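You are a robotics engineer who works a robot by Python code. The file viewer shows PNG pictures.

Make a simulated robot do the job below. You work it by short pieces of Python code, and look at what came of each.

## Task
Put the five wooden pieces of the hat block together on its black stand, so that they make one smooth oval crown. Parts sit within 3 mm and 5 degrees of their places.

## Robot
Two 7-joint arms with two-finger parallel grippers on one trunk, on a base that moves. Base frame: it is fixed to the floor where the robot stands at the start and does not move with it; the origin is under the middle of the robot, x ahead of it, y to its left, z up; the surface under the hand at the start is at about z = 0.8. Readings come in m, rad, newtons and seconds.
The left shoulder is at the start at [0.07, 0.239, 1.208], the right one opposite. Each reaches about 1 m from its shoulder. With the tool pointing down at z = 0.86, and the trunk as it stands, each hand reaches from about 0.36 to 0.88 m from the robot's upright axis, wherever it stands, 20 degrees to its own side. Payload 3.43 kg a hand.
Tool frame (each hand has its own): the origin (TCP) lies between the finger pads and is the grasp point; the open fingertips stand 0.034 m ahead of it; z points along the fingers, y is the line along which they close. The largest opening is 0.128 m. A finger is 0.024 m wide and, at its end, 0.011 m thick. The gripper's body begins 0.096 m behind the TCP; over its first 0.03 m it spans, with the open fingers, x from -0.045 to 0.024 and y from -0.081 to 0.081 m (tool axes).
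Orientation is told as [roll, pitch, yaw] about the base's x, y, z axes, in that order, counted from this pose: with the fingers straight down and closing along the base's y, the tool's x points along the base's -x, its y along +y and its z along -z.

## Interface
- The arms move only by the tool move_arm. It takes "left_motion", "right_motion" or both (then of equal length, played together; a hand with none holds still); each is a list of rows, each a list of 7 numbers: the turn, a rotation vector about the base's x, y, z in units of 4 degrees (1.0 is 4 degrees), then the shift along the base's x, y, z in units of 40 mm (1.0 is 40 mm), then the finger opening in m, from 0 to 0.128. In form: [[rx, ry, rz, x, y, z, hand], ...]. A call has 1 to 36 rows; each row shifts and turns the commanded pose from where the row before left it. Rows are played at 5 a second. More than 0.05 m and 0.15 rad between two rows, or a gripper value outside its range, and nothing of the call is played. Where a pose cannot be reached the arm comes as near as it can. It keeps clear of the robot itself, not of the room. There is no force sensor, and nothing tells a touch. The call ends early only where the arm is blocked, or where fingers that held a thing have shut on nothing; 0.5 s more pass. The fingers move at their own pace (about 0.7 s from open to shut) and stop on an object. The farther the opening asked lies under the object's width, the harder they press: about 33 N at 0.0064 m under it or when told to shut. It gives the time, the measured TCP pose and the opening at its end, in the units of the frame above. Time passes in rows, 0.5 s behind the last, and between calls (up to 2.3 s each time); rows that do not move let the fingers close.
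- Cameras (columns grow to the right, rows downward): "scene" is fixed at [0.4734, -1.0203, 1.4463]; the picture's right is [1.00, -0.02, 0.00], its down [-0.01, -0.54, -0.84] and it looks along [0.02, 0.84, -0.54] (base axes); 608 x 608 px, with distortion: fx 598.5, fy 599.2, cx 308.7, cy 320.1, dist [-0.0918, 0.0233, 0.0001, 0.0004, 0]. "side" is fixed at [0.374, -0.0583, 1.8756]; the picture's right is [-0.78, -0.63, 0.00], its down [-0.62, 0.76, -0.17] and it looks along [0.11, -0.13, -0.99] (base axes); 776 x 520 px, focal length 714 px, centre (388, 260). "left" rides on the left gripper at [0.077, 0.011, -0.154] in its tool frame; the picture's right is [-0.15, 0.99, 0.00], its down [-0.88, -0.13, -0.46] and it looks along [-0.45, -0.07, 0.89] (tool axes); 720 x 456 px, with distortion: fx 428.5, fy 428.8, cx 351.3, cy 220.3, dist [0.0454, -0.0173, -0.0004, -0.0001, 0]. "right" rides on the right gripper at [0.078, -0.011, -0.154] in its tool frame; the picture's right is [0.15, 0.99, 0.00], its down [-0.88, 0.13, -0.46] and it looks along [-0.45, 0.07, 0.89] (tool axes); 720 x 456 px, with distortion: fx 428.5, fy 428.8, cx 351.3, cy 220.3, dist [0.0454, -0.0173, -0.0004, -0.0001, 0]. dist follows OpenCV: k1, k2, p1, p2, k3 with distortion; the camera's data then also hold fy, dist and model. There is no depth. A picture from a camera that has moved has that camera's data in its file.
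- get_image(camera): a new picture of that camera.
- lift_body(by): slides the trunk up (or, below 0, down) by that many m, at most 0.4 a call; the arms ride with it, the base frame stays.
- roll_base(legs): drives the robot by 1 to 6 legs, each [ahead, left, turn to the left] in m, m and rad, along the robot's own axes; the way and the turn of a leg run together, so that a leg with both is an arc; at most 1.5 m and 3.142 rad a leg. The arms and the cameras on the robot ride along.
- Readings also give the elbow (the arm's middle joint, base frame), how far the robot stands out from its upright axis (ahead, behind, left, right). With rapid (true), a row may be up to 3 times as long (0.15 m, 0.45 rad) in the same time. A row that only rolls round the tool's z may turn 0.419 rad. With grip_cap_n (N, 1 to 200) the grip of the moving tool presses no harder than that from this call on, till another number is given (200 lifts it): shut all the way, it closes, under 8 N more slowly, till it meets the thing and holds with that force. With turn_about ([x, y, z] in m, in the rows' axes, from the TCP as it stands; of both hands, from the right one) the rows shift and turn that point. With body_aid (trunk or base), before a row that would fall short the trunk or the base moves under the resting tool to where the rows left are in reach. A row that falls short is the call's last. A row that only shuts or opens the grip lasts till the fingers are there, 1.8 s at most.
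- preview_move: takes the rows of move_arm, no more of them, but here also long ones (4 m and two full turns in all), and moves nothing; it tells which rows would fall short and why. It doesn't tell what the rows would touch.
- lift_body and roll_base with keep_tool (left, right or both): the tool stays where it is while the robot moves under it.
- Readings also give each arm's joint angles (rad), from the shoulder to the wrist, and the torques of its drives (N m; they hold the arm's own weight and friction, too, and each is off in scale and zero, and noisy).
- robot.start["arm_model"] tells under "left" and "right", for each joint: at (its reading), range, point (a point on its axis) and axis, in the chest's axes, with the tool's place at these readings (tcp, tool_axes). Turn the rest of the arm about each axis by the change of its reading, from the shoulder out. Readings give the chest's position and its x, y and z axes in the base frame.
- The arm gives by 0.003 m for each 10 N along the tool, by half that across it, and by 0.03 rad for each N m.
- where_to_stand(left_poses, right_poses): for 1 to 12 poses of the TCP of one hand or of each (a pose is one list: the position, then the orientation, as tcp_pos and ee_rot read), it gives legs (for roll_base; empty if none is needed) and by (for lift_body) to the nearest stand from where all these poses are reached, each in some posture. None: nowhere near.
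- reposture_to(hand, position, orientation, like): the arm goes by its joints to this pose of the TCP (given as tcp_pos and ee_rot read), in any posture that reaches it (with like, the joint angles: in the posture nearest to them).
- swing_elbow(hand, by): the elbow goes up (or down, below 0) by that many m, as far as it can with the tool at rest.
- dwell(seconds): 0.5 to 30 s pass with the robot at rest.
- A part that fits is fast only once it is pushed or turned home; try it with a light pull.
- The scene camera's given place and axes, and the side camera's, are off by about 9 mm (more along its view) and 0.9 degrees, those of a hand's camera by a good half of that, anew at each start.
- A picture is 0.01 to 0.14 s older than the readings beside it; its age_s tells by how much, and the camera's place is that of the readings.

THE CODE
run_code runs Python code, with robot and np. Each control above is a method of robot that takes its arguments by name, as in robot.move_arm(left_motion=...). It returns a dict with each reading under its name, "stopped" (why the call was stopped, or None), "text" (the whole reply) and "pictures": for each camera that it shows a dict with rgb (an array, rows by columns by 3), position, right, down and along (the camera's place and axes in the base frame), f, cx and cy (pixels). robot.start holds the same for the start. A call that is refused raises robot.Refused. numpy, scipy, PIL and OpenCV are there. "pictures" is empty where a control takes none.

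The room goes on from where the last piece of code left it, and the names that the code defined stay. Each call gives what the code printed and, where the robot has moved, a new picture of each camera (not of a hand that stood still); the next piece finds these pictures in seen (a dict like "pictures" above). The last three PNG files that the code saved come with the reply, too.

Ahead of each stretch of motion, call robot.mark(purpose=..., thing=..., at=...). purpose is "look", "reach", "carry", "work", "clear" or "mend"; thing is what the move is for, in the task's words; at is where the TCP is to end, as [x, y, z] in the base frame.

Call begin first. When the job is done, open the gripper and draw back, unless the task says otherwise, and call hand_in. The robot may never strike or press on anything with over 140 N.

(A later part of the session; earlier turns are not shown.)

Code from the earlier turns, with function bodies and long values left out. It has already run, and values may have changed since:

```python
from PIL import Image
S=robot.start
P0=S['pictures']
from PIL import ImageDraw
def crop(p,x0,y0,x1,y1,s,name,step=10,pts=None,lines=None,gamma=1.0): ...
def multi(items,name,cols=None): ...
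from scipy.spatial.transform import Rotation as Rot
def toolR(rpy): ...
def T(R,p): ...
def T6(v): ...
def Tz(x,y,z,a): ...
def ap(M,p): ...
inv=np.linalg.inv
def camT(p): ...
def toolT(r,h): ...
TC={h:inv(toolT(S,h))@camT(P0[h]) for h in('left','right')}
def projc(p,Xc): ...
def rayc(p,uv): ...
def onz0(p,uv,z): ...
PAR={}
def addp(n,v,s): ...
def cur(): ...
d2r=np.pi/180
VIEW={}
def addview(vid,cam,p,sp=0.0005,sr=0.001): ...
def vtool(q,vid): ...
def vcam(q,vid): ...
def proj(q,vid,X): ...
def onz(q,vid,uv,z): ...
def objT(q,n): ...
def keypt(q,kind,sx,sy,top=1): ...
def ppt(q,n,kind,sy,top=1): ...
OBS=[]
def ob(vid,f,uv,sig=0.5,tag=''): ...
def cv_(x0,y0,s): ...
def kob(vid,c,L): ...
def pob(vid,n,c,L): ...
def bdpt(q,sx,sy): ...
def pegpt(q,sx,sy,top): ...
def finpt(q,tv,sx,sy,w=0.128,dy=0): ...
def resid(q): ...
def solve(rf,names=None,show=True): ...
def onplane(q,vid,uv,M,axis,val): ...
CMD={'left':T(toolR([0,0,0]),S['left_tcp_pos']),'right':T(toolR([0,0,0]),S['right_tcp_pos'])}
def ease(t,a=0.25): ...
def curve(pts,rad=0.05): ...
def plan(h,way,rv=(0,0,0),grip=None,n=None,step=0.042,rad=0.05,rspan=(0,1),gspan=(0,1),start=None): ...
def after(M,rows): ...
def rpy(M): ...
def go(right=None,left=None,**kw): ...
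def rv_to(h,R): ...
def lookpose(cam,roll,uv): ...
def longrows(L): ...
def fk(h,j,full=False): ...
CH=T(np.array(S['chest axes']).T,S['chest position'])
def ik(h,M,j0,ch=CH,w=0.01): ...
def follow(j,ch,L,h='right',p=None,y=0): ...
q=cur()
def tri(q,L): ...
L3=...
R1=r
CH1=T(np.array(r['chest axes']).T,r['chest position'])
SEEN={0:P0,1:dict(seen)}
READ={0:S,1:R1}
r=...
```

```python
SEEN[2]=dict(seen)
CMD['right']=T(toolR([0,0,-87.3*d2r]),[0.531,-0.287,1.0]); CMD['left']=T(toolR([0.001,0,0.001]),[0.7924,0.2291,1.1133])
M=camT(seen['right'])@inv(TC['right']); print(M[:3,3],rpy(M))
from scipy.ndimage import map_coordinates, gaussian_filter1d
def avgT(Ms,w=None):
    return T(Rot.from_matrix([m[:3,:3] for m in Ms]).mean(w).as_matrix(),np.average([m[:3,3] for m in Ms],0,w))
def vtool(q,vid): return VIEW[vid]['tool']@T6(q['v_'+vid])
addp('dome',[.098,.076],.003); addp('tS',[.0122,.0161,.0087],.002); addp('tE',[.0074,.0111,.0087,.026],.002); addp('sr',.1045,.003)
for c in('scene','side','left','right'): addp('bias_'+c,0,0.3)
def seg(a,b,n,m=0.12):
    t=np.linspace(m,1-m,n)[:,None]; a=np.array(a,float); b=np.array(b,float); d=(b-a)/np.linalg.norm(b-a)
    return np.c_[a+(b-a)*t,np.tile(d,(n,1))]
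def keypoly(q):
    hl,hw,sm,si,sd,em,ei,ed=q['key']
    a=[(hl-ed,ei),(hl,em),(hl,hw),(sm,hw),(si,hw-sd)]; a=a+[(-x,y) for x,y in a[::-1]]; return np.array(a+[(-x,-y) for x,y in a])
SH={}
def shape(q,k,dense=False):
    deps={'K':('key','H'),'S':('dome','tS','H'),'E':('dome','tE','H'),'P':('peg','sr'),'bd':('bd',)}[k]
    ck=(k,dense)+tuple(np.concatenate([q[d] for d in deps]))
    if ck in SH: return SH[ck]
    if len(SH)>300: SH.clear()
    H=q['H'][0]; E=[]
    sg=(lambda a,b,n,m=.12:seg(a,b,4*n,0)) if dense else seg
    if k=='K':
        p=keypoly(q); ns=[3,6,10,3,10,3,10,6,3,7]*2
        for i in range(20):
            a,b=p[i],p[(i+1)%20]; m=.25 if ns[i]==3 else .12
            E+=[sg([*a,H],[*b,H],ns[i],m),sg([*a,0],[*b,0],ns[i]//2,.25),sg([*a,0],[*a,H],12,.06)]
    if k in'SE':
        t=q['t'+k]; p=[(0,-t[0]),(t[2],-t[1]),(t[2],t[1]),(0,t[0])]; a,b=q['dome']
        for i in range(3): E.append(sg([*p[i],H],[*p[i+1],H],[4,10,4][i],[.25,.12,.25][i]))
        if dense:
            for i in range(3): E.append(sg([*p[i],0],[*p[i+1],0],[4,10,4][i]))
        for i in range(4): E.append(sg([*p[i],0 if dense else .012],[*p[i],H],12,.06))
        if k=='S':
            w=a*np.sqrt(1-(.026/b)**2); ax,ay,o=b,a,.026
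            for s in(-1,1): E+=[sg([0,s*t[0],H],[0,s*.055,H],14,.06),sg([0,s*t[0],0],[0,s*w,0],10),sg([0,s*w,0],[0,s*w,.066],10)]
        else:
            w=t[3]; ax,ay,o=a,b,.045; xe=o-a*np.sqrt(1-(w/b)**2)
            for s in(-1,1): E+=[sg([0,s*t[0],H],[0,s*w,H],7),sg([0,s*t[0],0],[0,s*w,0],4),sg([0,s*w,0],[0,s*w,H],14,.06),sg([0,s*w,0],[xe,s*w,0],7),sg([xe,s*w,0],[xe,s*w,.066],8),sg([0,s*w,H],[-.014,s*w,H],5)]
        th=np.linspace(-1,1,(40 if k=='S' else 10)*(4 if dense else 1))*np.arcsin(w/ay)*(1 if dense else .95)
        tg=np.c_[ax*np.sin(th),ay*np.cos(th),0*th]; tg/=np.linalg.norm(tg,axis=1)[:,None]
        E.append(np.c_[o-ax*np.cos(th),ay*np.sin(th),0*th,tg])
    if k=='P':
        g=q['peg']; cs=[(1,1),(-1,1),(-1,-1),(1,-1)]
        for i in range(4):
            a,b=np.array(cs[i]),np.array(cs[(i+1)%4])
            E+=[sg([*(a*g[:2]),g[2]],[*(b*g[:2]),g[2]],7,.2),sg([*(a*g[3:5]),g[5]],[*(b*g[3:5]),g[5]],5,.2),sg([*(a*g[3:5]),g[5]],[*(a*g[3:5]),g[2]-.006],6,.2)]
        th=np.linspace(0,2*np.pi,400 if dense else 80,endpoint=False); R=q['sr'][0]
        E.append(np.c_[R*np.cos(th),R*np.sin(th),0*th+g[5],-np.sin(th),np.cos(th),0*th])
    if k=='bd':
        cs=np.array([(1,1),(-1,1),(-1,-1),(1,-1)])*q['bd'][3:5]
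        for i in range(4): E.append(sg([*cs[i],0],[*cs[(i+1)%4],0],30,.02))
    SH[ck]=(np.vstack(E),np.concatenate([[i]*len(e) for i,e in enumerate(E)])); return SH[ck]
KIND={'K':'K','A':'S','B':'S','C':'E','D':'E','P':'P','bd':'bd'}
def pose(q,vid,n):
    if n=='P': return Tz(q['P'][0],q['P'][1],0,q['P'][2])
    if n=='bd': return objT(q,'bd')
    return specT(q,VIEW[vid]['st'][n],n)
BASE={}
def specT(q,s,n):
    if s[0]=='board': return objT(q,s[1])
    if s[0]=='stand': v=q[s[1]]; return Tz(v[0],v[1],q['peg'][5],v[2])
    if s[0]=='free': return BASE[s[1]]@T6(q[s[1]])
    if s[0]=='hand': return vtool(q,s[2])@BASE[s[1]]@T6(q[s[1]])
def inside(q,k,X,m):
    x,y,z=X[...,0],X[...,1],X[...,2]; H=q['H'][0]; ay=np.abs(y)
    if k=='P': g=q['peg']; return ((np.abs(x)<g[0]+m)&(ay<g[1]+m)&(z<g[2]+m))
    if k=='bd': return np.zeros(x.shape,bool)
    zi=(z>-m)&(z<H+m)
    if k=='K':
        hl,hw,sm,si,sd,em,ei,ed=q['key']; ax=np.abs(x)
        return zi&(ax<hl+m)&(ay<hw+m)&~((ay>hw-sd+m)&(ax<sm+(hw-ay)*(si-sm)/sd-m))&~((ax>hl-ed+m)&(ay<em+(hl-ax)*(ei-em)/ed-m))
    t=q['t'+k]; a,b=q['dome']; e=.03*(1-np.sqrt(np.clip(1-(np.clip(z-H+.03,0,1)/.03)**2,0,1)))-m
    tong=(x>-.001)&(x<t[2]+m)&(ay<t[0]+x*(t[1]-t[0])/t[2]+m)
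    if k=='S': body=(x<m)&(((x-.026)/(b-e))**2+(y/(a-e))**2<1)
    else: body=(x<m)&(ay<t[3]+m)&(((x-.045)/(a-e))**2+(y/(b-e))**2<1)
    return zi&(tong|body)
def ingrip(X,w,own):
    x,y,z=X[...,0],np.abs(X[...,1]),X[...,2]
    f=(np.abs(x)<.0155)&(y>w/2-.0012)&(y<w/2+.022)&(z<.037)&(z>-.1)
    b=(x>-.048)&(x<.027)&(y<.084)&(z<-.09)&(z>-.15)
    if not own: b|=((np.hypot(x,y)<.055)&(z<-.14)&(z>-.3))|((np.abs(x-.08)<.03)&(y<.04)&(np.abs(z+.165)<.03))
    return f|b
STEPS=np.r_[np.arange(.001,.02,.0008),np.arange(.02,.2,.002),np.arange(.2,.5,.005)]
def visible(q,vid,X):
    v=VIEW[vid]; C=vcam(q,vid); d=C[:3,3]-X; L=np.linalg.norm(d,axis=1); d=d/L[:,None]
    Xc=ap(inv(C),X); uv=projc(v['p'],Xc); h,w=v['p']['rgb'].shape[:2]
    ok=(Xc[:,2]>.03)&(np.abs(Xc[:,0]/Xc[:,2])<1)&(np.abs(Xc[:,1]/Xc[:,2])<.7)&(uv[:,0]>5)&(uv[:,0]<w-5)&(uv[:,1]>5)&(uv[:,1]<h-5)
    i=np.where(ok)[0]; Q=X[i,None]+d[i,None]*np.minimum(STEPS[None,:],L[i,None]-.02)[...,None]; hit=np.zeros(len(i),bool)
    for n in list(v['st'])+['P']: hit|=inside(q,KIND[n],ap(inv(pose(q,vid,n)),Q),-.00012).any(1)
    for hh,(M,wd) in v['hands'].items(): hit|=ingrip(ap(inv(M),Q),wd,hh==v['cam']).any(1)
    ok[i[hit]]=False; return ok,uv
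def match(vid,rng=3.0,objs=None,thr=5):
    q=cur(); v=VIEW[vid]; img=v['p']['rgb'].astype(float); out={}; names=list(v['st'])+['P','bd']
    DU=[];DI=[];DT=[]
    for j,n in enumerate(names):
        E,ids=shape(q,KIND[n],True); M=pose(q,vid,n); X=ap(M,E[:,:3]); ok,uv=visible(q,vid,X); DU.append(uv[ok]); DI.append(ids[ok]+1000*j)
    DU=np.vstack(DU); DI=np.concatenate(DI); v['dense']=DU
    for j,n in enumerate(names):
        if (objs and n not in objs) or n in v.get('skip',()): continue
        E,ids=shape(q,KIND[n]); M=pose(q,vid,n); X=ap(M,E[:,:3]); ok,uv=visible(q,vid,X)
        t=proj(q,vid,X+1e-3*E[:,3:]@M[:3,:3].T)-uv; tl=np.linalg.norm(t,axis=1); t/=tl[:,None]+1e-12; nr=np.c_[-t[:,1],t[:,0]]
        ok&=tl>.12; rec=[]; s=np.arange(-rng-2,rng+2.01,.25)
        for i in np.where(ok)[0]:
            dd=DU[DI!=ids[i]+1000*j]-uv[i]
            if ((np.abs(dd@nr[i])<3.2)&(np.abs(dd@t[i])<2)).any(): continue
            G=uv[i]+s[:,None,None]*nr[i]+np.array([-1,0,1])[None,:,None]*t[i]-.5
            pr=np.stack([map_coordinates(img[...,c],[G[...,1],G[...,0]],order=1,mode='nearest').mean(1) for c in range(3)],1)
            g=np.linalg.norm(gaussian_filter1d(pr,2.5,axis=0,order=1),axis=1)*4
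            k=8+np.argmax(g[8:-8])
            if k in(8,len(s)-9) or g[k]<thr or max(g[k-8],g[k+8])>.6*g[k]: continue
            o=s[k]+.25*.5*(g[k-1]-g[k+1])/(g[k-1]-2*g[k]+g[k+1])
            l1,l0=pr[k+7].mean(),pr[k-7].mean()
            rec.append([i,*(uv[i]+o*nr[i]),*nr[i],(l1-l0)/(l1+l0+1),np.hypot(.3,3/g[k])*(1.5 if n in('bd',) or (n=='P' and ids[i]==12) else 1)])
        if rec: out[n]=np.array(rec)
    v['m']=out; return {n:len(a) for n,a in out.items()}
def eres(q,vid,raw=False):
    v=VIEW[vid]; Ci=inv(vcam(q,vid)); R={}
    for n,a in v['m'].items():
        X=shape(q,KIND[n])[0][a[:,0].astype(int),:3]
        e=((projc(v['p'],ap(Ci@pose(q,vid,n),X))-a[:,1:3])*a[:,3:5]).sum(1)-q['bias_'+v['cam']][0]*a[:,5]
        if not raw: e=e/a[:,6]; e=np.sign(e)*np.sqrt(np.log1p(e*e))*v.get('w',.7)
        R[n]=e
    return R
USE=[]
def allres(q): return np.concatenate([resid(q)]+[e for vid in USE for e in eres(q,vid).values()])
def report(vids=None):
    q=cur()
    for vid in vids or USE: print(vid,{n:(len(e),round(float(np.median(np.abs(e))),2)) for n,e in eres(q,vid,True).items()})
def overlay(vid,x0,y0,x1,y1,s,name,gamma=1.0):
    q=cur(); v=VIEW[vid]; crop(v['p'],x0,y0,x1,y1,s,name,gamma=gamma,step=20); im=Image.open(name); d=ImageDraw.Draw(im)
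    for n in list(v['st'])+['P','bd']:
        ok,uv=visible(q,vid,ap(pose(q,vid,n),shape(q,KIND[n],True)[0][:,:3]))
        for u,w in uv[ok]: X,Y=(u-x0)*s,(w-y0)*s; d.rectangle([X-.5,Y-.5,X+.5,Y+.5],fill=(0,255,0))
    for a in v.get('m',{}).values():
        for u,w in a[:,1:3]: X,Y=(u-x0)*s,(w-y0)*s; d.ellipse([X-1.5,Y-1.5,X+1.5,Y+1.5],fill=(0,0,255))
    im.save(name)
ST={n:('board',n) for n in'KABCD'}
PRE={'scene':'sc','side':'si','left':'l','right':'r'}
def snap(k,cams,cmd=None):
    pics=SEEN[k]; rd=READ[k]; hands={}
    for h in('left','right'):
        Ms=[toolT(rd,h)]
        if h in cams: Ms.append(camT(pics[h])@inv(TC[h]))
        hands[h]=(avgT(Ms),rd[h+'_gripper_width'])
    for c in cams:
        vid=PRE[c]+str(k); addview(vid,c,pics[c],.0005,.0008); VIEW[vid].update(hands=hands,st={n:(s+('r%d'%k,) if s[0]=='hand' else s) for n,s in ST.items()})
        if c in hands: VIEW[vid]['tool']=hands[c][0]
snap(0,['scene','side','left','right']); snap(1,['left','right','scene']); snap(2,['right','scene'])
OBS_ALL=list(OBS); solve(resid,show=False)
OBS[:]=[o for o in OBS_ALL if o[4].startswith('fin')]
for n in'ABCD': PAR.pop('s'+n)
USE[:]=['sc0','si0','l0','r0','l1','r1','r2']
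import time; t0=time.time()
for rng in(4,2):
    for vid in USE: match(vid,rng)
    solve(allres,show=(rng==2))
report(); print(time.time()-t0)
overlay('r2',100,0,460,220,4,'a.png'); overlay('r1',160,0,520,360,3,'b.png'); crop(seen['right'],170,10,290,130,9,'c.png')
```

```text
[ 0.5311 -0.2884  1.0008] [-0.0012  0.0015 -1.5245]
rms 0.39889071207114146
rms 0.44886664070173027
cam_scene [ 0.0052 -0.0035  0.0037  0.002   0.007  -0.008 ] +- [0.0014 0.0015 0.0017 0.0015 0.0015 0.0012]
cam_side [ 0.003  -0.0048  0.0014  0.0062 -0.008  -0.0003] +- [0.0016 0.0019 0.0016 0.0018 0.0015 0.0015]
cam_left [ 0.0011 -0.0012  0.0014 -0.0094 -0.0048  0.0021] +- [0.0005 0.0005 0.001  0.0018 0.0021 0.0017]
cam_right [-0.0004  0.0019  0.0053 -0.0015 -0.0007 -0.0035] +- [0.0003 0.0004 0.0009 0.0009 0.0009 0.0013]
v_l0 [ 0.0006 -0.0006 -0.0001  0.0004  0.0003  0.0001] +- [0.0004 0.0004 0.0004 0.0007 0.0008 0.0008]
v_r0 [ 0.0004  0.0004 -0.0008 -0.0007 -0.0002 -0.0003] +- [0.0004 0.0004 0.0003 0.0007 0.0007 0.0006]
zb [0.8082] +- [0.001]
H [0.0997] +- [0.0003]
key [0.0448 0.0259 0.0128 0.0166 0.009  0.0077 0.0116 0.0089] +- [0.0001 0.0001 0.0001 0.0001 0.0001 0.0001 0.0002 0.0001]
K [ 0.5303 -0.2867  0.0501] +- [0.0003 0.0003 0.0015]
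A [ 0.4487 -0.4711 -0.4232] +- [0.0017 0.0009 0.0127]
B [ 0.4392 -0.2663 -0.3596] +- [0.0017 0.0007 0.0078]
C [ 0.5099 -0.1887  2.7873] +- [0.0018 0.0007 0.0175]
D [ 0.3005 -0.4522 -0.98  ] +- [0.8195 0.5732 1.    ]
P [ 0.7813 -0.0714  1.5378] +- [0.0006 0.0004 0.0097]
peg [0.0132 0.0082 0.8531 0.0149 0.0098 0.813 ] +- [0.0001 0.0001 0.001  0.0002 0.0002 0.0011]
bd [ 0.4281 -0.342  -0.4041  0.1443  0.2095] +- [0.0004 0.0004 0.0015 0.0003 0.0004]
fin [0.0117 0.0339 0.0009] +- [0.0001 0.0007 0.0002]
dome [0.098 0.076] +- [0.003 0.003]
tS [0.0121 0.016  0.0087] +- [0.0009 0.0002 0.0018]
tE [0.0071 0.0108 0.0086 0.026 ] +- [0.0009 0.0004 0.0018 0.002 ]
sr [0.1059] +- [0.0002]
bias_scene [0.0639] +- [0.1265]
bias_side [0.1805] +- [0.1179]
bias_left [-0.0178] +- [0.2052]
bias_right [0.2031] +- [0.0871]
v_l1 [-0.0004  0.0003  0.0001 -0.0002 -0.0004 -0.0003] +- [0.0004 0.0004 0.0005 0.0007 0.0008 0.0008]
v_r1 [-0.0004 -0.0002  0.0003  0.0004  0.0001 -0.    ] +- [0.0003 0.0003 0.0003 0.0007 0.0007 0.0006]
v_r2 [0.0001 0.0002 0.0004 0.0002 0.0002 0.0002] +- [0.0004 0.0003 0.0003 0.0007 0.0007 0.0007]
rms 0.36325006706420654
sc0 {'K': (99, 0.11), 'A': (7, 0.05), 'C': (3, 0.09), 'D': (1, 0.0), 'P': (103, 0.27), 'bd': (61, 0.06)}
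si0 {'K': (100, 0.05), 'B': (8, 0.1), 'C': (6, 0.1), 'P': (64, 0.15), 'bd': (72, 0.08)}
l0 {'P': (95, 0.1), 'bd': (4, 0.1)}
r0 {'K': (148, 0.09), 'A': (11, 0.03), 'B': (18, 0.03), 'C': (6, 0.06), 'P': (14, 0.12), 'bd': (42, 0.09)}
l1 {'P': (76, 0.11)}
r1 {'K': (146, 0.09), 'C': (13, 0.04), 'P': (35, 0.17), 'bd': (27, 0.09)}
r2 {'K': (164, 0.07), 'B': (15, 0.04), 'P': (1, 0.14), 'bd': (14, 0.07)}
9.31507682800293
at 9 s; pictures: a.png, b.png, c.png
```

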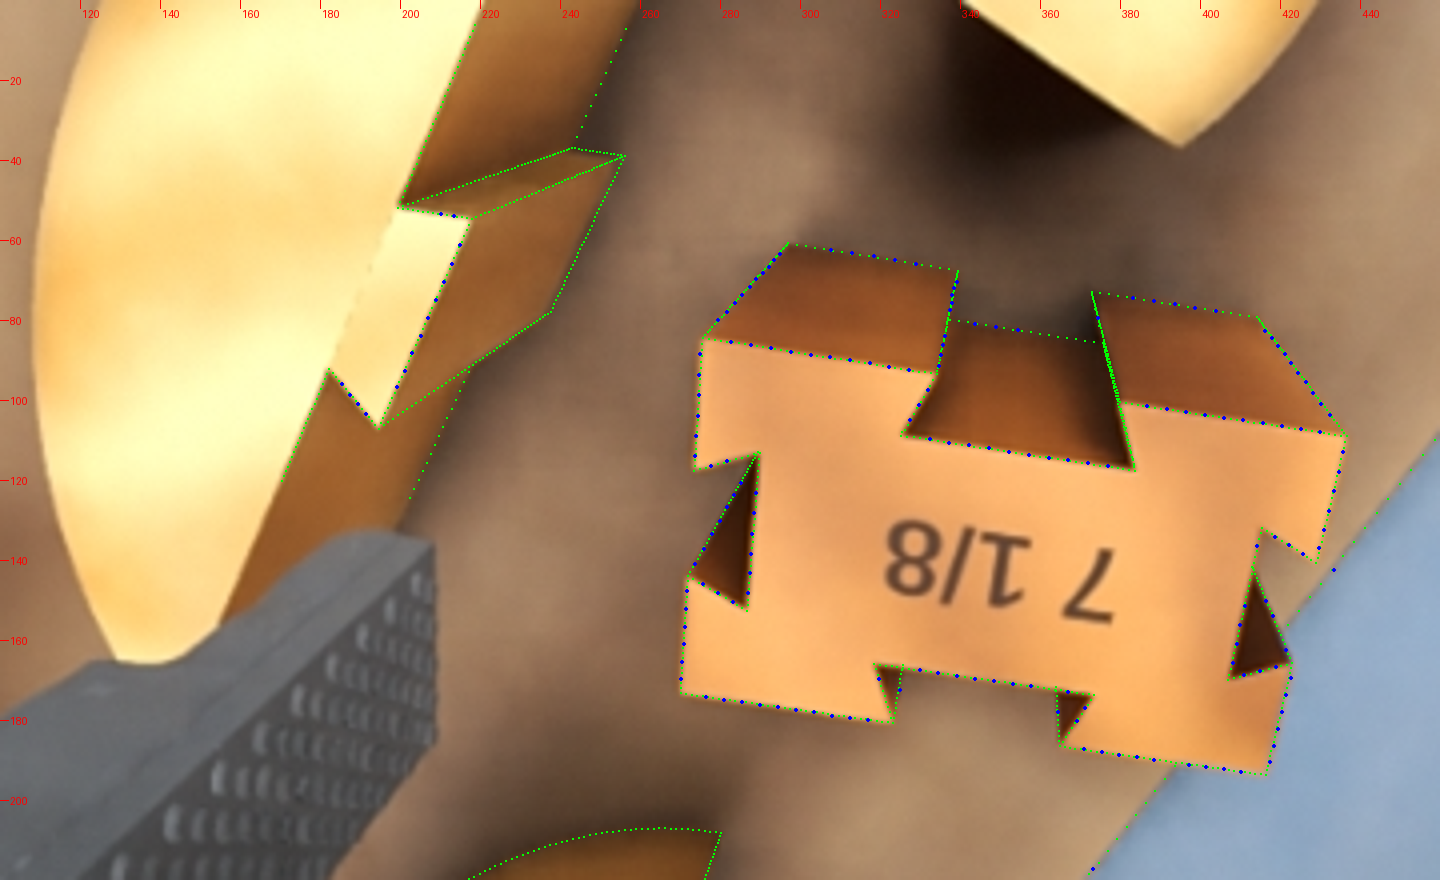

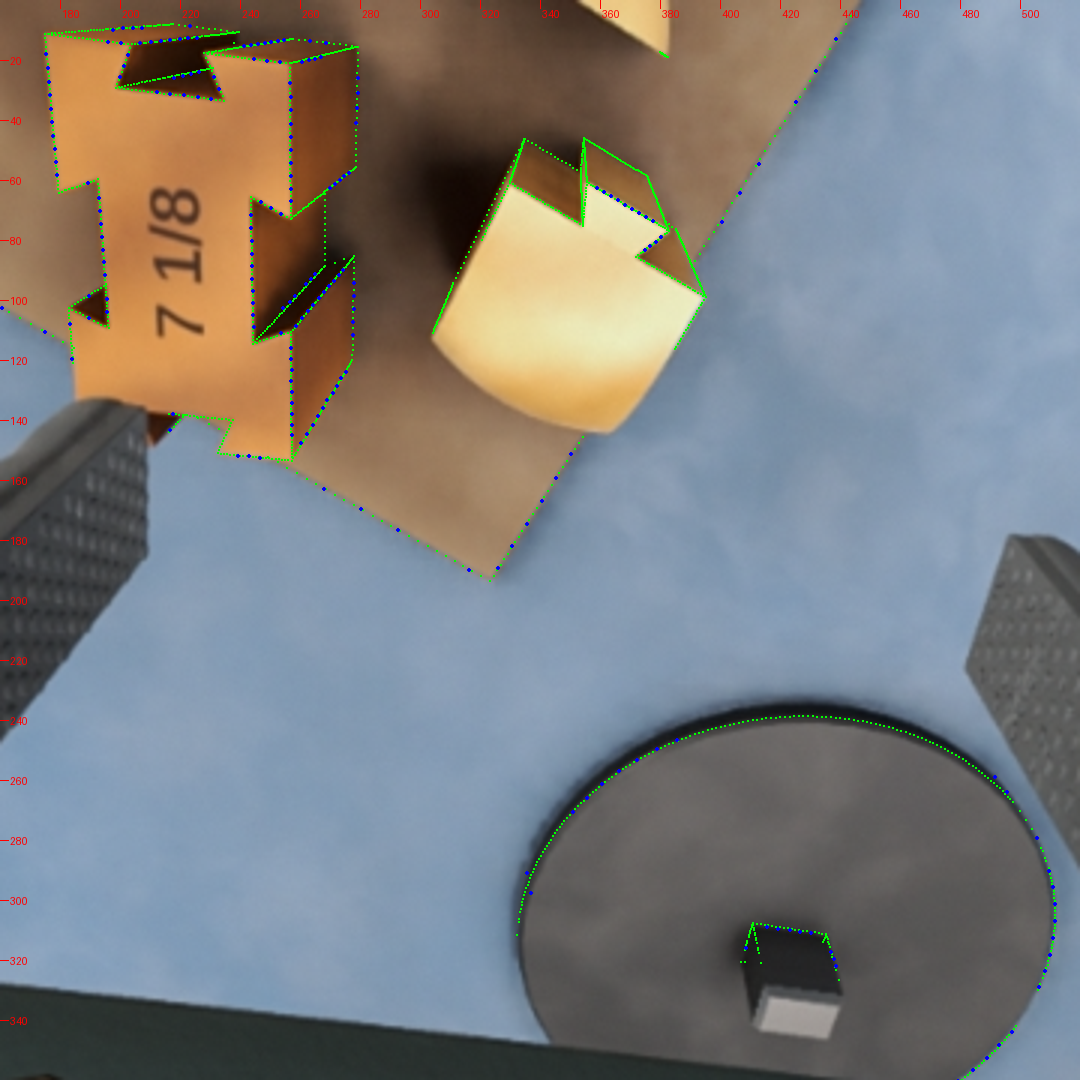

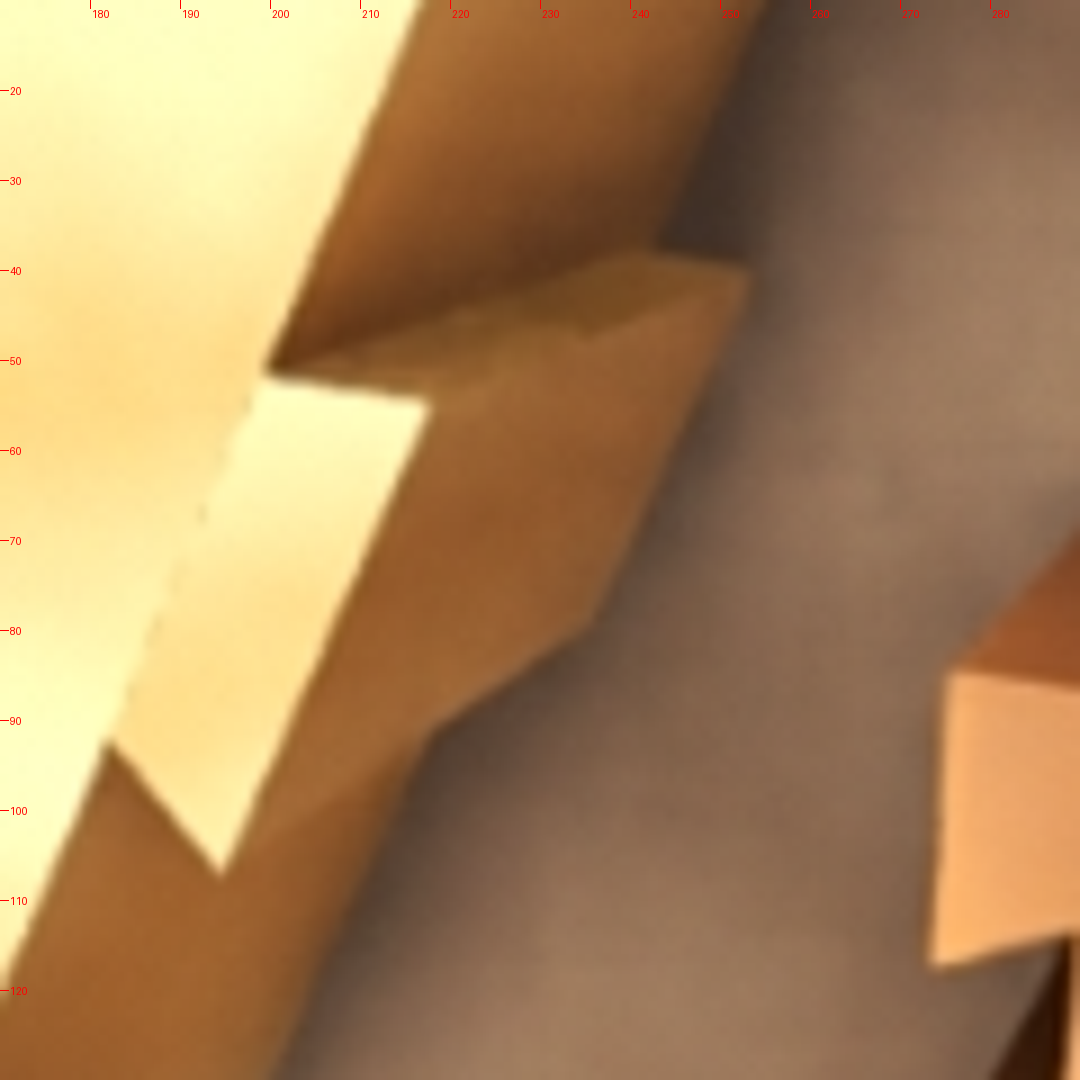

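```python
def shape(q,k,dense=False):
    deps={'K':('key','H'),'S':('dome','tS','H'),'E':('dome','tE','H'),'P':('peg','sr'),'bd':('bd',)}[k]
    ck=(k,dense)+tuple(np.concatenate([q[d] for d in deps]))
    if ck in SH: return SH[ck]
    if len(SH)>300: SH.clear()
    H=q['H'][0]; E=[]
    sg=(lambda a,b,n,m=.12:seg(a,b,4*n,0)) if dense else seg
    if k=='K':
        p=keypoly(q); ns=[3,6,10,3,10,3,10,6,3,7]*2
        for i in range(20):
            a,b=p[i],p[(i+1)%20]; m=.25 if ns[i]==3 else .12
            E+=[sg([*a,H],[*b,H],ns[i],m),sg([*a,0],[*b,0],ns[i]//2,.25),sg([*a,0],[*a,H],12,.06)]
    if k in'SE':
        t=q['t'+k]; p=[(0,-t[0]),(t[2],-t[1]),(t[2],t[1]),(0,t[0])]; a,b=q['dome']
        for i in range(3): E.append(sg([*p[i],H],[*p[i+1],H],[4,10,4][i],[.25,.12,.25][i]))
        for i in range(4): E.append(sg([*p[i],0 if dense else .012],[*p[i],H],12,.06))
        if k=='S':
            w=a*np.sqrt(1-(.026/b)**2); ax,ay,o=b,a,.026
            for s in(-1,1): E+=[sg([0,s*t[0],H],[0,s*.048,H],14,.06),sg([0,s*t[0],0],[0,s*w,0],10),sg([0,s*w,0],[0,s*w,.062],10)]
        else:
            w=t[3]; ax,ay,o=a,b,.045; xe=o-a*np.sqrt(1-(w/b)**2)
            for s in(-1,1): E+=[sg([0,s*t[0],H],[0,s*w,H],7),sg([0,s*t[0],0],[0,s*w,0],4),sg([0,s*w,0],[0,s*w,H],14,.06),sg([0,s*w,0],[xe,s*w,0],7),sg([xe,s*w,0],[xe,s*w,.062],8),sg([0,s*w,H],[-.011,s*w,H],5)]
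        th=np.linspace(-1,1,(40 if k=='S' else 10)*(4 if dense else 1))*np.arcsin(w/ay)*(1 if dense else .95)
        tg=np.c_[ax*np.sin(th),ay*np.cos(th),0*th]; tg/=np.linalg.norm(tg,axis=1)[:,None]
        E.append(np.c_[o-ax*np.cos(th),ay*np.sin(th),0*th,tg])
        if dense:
            for i in range(3): E.append(sg([*p[i],0],[*p[i+1],0],[4,10,4][i]))
    if k=='P':
        g=q['peg']; cs=[(1,1),(-1,1),(-1,-1),(1,-1)]
        for i in range(4):
            a,b=np.array(cs[i]),np.array(cs[(i+1)%4])
            E+=[sg([*(a*g[:2]),g[2]],[*(b*g[:2]),g[2]],9,.15),sg([*(a*g[3:5]),g[5]],[*(b*g[3:5]),g[5]],6,.15),sg([*(a*g[3:5]),g[5]],[*(a*g[3:5]),g[2]-.006],6,.2)]
        th=np.linspace(0,2*np.pi,400 if dense else 60,endpoint=False); R=q['sr'][0]
        E.append(np.c_[R*np.cos(th),R*np.sin(th),0*th+g[5]+q['sr'][1],-np.sin(th),np.cos(th),0*th])
    if k=='bd':
        cs=np.array([(1,1),(-1,1),(-1,-1),(1,-1)])*q['bd'][3:5]
        for i in range(4): E.append(sg([*cs[i],0],[*cs[(i+1)%4],0],30,.02))
    SH[ck]=(np.vstack(E),np.concatenate([[i]*len(e) for i,e in enumerate(E)])); return SH[ck]
SH.clear(); addp('sr',[.1058,0],[.002,.001])
def ingrip(X,w,own):
    x,y,z=X[...,0],np.abs(X[...,1]),X[...,2]
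    f=(np.abs(x)<.0150)&(y>w/2-.0005)&(y<w/2+.022)&(z<.036)&(z>-.1)
    if own: return f|((x<.024)&(z<-.0995)&(z>-.15))
    b=(x>-.048)&(x<.027)&(y<.084)&(z<-.09)&(z>-.15)
    b|=((np.hypot(x,y)<.055)&(z<-.14)&(z>-.3))|((np.abs(x-.08)<.03)&(y<.04)&(np.abs(z+.165)<.03))
    return f|b
PAR['D'][0]=np.array([0.3117,-0.4487,-0.9872])
for rng in(3,2):
    for vid in USE: match(vid,rng)
    solve(allres,show=(rng==2))
report()
overlay('r1',160,0,520,360,3,'b.png'); overlay('sc0',120,300,380,580,4,'a.png')
```

```text
rms 0.36903380352620035
cam_scene [ 0.0054 -0.0046  0.0028  0.0008  0.0067 -0.0087] +- [0.0013 0.0013 0.0015 0.0011 0.0013 0.001 ]
cam_side [ 0.003  -0.0043  0.0016  0.0067 -0.0081 -0.0004] +- [0.0013 0.0014 0.0016 0.0013 0.0011 0.0014]
cam_left [ 0.0011 -0.0013  0.0017 -0.0097 -0.005   0.0024] +- [0.0005 0.0005 0.001  0.0018 0.0022 0.0016]
cam_right [-0.0003  0.0019  0.0055 -0.0015 -0.0012 -0.0032] +- [0.0002 0.0004 0.0008 0.0007 0.0009 0.0012]
v_l0 [ 0.0007 -0.0007  0.      0.0005  0.0003  0.0001] +- [0.0004 0.0004 0.0004 0.0007 0.0008 0.0008]
v_r0 [ 0.0004  0.0005 -0.0007 -0.0003 -0.0002 -0.0004] +- [0.0004 0.0004 0.0003 0.0006 0.0006 0.0005]
zb [0.808] +- [0.001]
H [0.0999] +- [0.0003]
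key [0.0448 0.0259 0.0128 0.0166 0.009  0.0077 0.0117 0.0089] +- [0.0001 0.     0.0001 0.0001 0.0001 0.0001 0.0002 0.0001]
K [ 0.5304 -0.2868  0.0495] +- [0.0003 0.0003 0.0015]
A [ 0.4487 -0.4709 -0.4264] +- [0.0005 0.0005 0.0018]
B [ 0.4392 -0.2663 -0.3603] +- [0.0003 0.0003 0.0016]
C [ 0.5103 -0.1887  2.7885] +- [0.0003 0.0003 0.0029]
D [ 0.3114 -0.4485 -0.9814] +- [0.0006 0.0006 0.0045]
P [ 0.7815 -0.0716  1.5462] +- [0.0006 0.0004 0.0075]
peg [0.0131 0.0081 0.8526 0.0149 0.01   0.8141] +- [0.0001 0.0001 0.001  0.0001 0.0001 0.001 ]
bd [ 0.4281 -0.3422 -0.4041  0.1443  0.2096] +- [0.0004 0.0004 0.0015 0.0003 0.0003]
fin [0.0117 0.0339 0.0008] +- [0.0001 0.0007 0.0002]
dome [0.0977 0.0757] +- [0.0002 0.0001]
tS [0.0119 0.016  0.0088] +- [0.0001 0.0001 0.0001]
tE [0.0072 0.0107 0.0088 0.0256] +- [0.0003 0.0001 0.0001 0.0001]
sr [ 0.106  -0.0014] +- [0.0002 0.0003]
bias_scene [0.1696] +- [0.107]
bias_side [0.3028] +- [0.0938]
bias_left [0.1329] +- [0.171]
bias_right [0.2461] +- [0.0728]
v_l1 [-0.0004  0.0004  0.0001 -0.0003 -0.0004 -0.0003] +- [0.0004 0.0004 0.0005 0.0007 0.0008 0.0008]
v_r1 [-0.0005 -0.0003  0.0002  0.0003  0.0001 -0.0001] +- [0.0003 0.0003 0.0003 0.0007 0.0007 0.0006]
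v_r2 [ 0.0001  0.0003  0.0004 -0.0001  0.0002  0.0004] +- [0.0003 0.0003 0.0003 0.0007 0.0007 0.0006]
rms 0.33924314312527776
sc0 {'K': (101, 0.1), 'A': (76, 0.11), 'B': (45, 0.1), 'C': (13, 0.14), 'D': (76, 0.08), 'P': (85, 0.26), 'bd': (63, 0.11)}
si0 {'K': (102, 0.07), 'A': (16, 0.15), 'B': (58, 0.06), 'C': (38, 0.06), 'D': (45, 0.11), 'P': (61, 0.17), 'bd': (80, 0.1)}
l0 {'P': (92, 0.08), 'bd': (4, 0.12)}
r0 {'K': (154, 0.1), 'A': (61, 0.06), 'B': (76, 0.05), 'C': (36, 0.1), 'P': (13, 0.08), 'bd': (42, 0.11)}
l1 {'P': (75, 0.07)}
r1 {'K': (149, 0.11), 'C': (56, 0.1), 'P': (68, 0.09), 'bd': (28, 0.1)}
r2 {'K': (165, 0.07), 'A': (29, 0.08), 'B': (58, 0.08), 'D': (8, 0.16), 'P': (1, 0.18), 'bd': (18, 0.16)}
at 9 s; pictures: b.png, a.png
```

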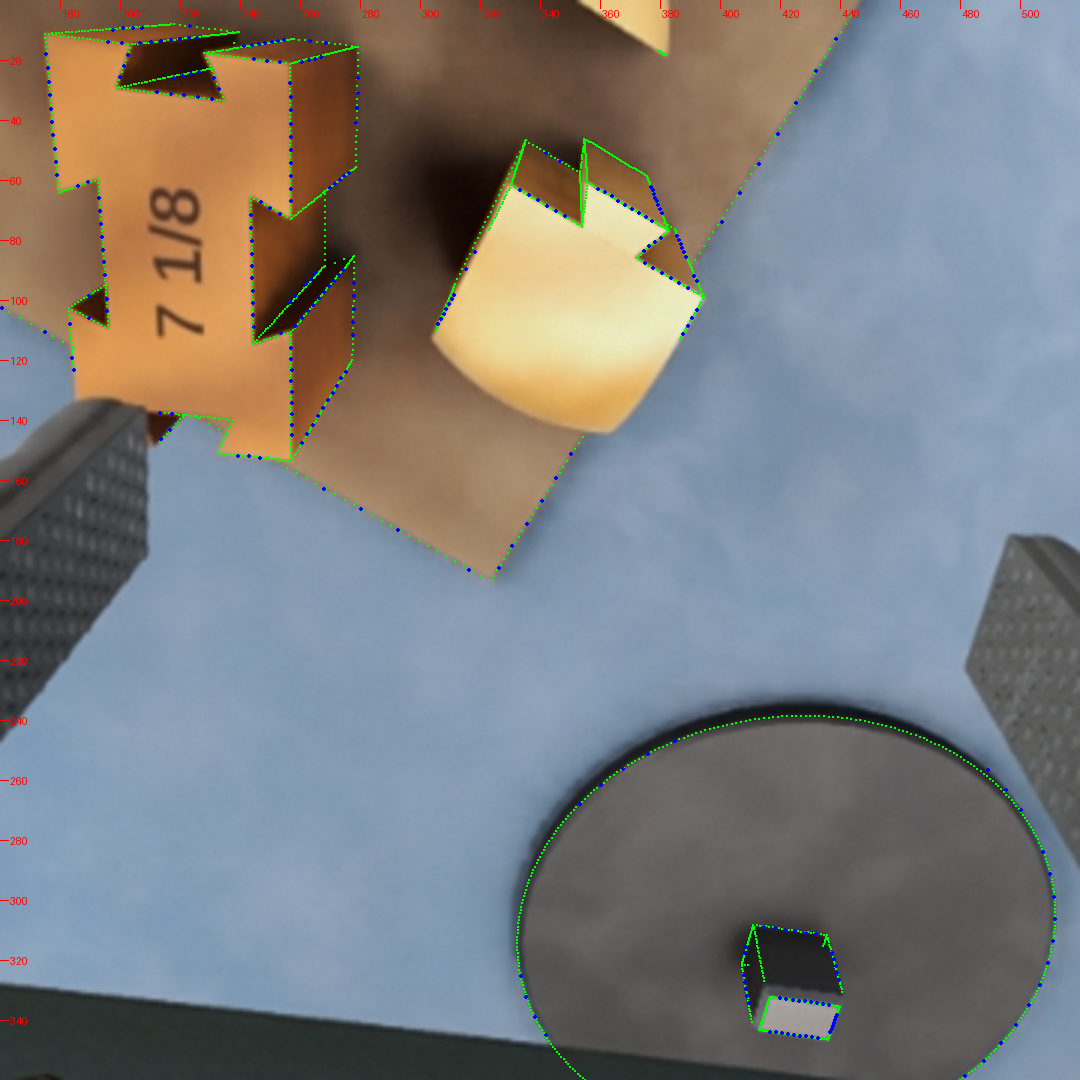

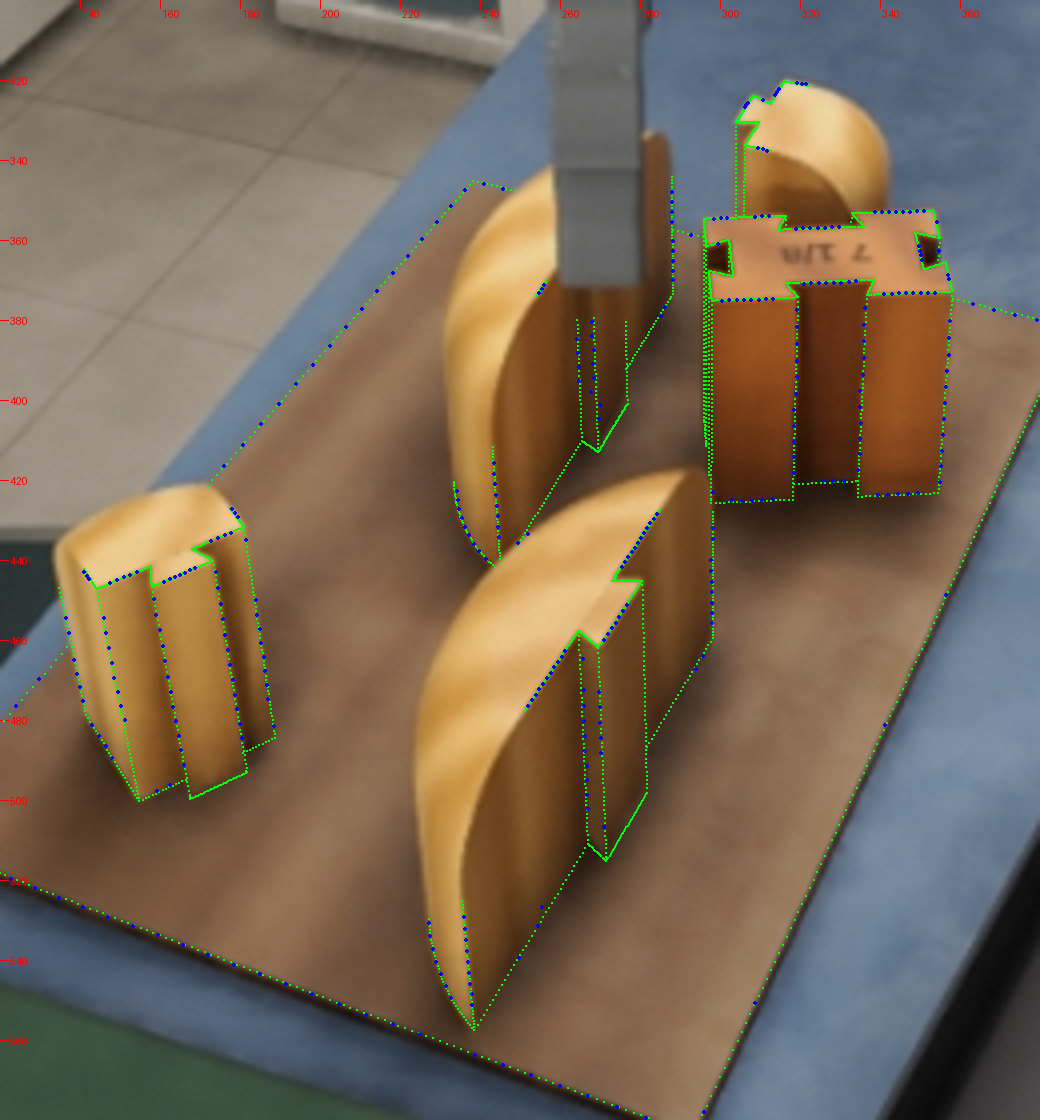

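```python
q=cur()
def yawof(h='right'): return rpy(CMD[h])[2]
def wrap(a): return (a+np.pi)%(2*np.pi)-np.pi
ML=lookpose(np.array([0.778,0.28,1.07]),10*d2r,(351,185))
lr=plan('left',[ML[:3,3]],rv_to('left',ML[:3,:3]),n=18)
print(np.linalg.norm(lr[:,:3],axis=1).max()*4*d2r, ML[:3,3])
rr=plan('right',[[q['K'][0],q['K'][1],0.900]],(0,0,wrap(q['K'][2]-np.pi/2-yawof())),grip=0.106,n=10,gspan=(0,.5))
rr=np.vstack([rr]+[[0,0,0,0,0,0,g] for g in(.101,.096,.091,.086,.080,.075,.075,.075)])
pv=robot.preview_move(left_motion=lr.tolist(),right_motion=rr.tolist())['text']; print(pv)
if 'every row' in pv:
    robot.mark(purpose='reach',thing='centre piece of the hat block',at=[q['K'][0],q['K'][1],0.900])
    READ[3]=go(right=rr,left=lr)
```

```text
0.14951133975997613 [0.782 0.131 0.983]
every row is in reach
right cmd [ 0.5304 -0.2868  0.9   ] [ 0.      0.     -1.5213] read [0.5318, -0.2883, 0.9364] [-0.106, -0.015, -1.523] w 0.1056
   q [1.166, 1.377, -1.201, 2.004, -1.611, 1.672, -1.002] tau [11.59, 8.22, 5.85, -1.76, -0.08, 0.27, -0.05]
left cmd [0.782 0.131 0.983] [-0.1604  1.5033  1.3572] read [0.7854, 0.1831, 1.055] [-0.382, 0.63, 0.437] w 0.1282
   q [1.623, 0.209, -1.611, 0.873, -0.796, 1.491, -1.943] tau [28.18, -1.82, 5.47, 0.02, 0.56, -0.08, -0.38]
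stopped stopped in row 11 (right hand): the arm was blocked; the commanded pose is now the measured one clock 11.1 []
clock: 11.1
left_tcp_pos: [0.7854, 0.1831, 1.055]
left_ee_rot: [-0.382, 0.63, 0.437]
left_gripper_width: 0.1282
left_joint angles: [1.623, 0.209, -1.611, 0.873, -0.796, 1.491, -1.943]
left_joint torques: [28.18, -1.82, 5.47, 0.02, 0.56, -0.08, -0.38]
left_elbow: [0.5766, 0.501, 1.2278]
right_tcp_pos: [0.5318, -0.2883, 0.9364]
right_ee_rot: [-0.106, -0.015, -1.523]
right_gripper_width: 0.1056
right_joint angles: [1.166, 1.377, -1.201, 2.004, -1.611, 1.672, -1.002]
right_joint torques: [11.59, 8.22, 5.85, -1.76, -0.08, 0.27, -0.05]
right_elbow: [0.2594, -0.4502, 1.1739]
left joints allow a turn about the tool's z of: [1.047, -5.236]
right joints allow a turn about the tool's z of: [4.014, -1.92]
trunk travel left (down, up): [-0.689, 0.251]
robot x, y, heading: [0.0831, 0.2055, 0.005]
stands out: [0.848, 0.299, 0.37, 0.732]
chest position: [0.0845, 0.2025, 1.207]
chest axes: [[1.0, 0.0009, -0.0035], [-0.0009, 1.0, 0.0014], [0.0035, -0.0014, 1.0]]
stopped in row 11 (right hand): the arm was blocked; the commanded pose is now the measured one
at 11 s; pictures: scene, right, left, side
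```

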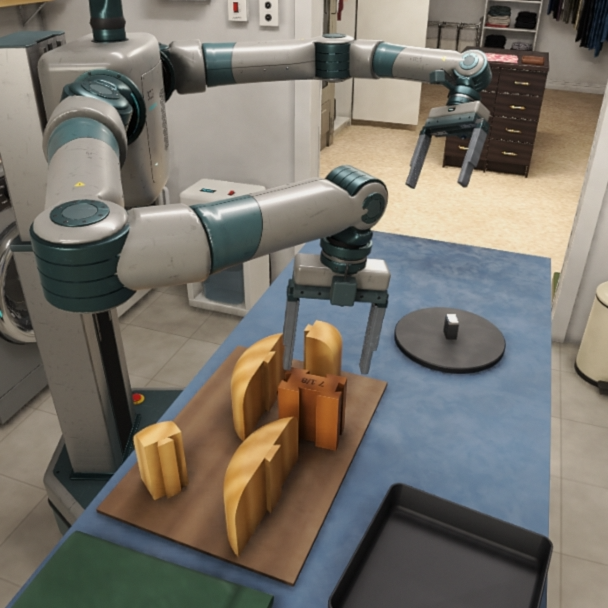

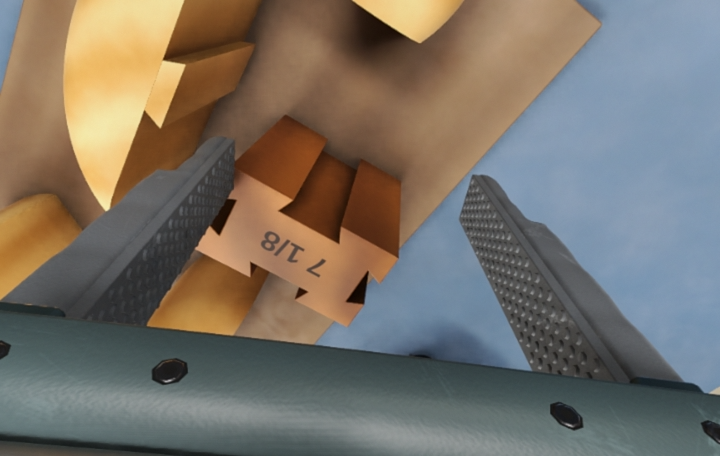

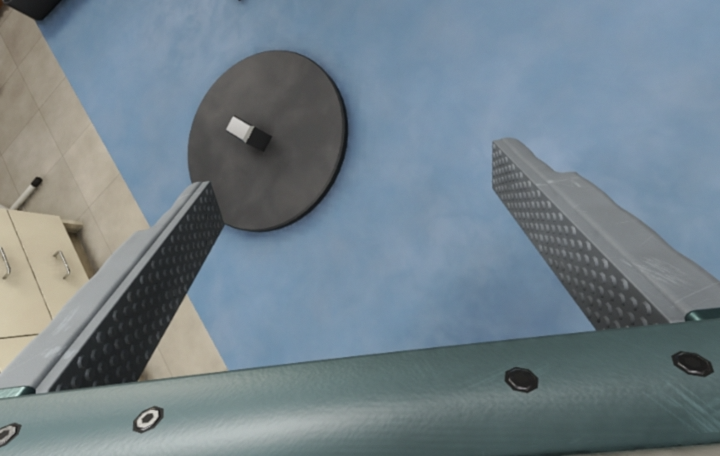

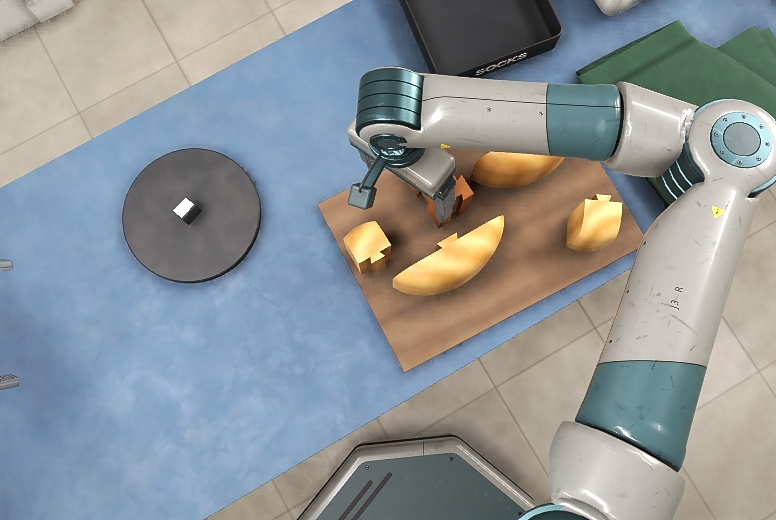

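```python
SEEN[3]=dict(seen)
for h in('left','right'):
    M=camT(seen[h])@inv(TC[h]); print(h,M[:3,3],rpy(M))
addp('K2',[0.51,-0.33,-0.3],1); ST['K']=('board','K2')
snap(3,['left','right','scene','side'])
q=cur()
X=onz(q,'r3',[(398,258),(347,326),(195,247)],0.908); print(X,np.linalg.norm(np.diff(X,axis=0),axis=1))
c=(X[0]+X[2])/2; d=X[1]-X[2]; PAR['K2'][0]=np.array([c[0],c[1],np.arctan2(d[1],d[0])]); print(PAR['K2'][0])
def fit(vids,names,rngs=(4,2),show=True):
    for rng in rngs:
        for vid in vids: match(vid,rng)
        solve(lambda q:np.concatenate([e for vid in vids for e in eres(q,vid).values()]),names,show=show and rng==rngs[-1])
    report(vids)
fit(['r3','sc3','l3'],['K2','v_r3','v_l3'],(6,3,2))
overlay('r3',0,0,620,350,2,'a.png'); overlay('sc3',210,240,410,570,4,'b.png'); crop(seen['side'],330,110,600,310,5,'c.png')
print(ap(vtool(cur(),'r3'),[[0,.053,.034],[0,-.053,.034]]))
```

```text
left [0.7853 0.1853 1.0536] [-0.3818  0.628   0.4393]
right [ 0.5305 -0.2911  0.9356] [-0.0985 -0.0152 -1.5249]
[[ 0.5574 -0.3214  0.908 ]
 [ 0.5416 -0.3698  0.908 ]
 [ 0.4578 -0.3414  0.908 ]] [0.0509 0.0885]
[ 0.5076 -0.3314 -0.326 ]
rms 0.6536187421946246
rms 0.44800884159636073
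K2 [ 0.5085 -0.3323 -0.3173] +- [0.0001 0.0001 0.0013]
v_r3 [-0.0002  0.0011 -0.0001  0.0021  0.0003  0.0001] +- [0.0001 0.0001 0.0001 0.0007 0.0006 0.0006]
v_l3 [-0.0004 -0.0006  0.0002  0.0004 -0.0005 -0.0001] +- [0.0003 0.0003 0.0004 0.0007 0.0007 0.0008]
rms 0.42888550216656496
r3 {'K': (163, 0.14), 'A': (4, 0.15), 'B': (75, 0.13), 'D': (3, 0.28), 'bd': (7, 0.67)}
sc3 {'K': (62, 0.26), 'A': (71, 0.1), 'B': (50, 0.09), 'C': (13, 0.11), 'D': (79, 0.08), 'P': (85, 0.27), 'bd': (64, 0.14)}
l3 {'P': (64, 0.09)}
[[ 0.5814 -0.2882  0.8966]
 [ 0.4761 -0.2929  0.9077]]
at 11 s; pictures: a.png, b.png, c.png
```

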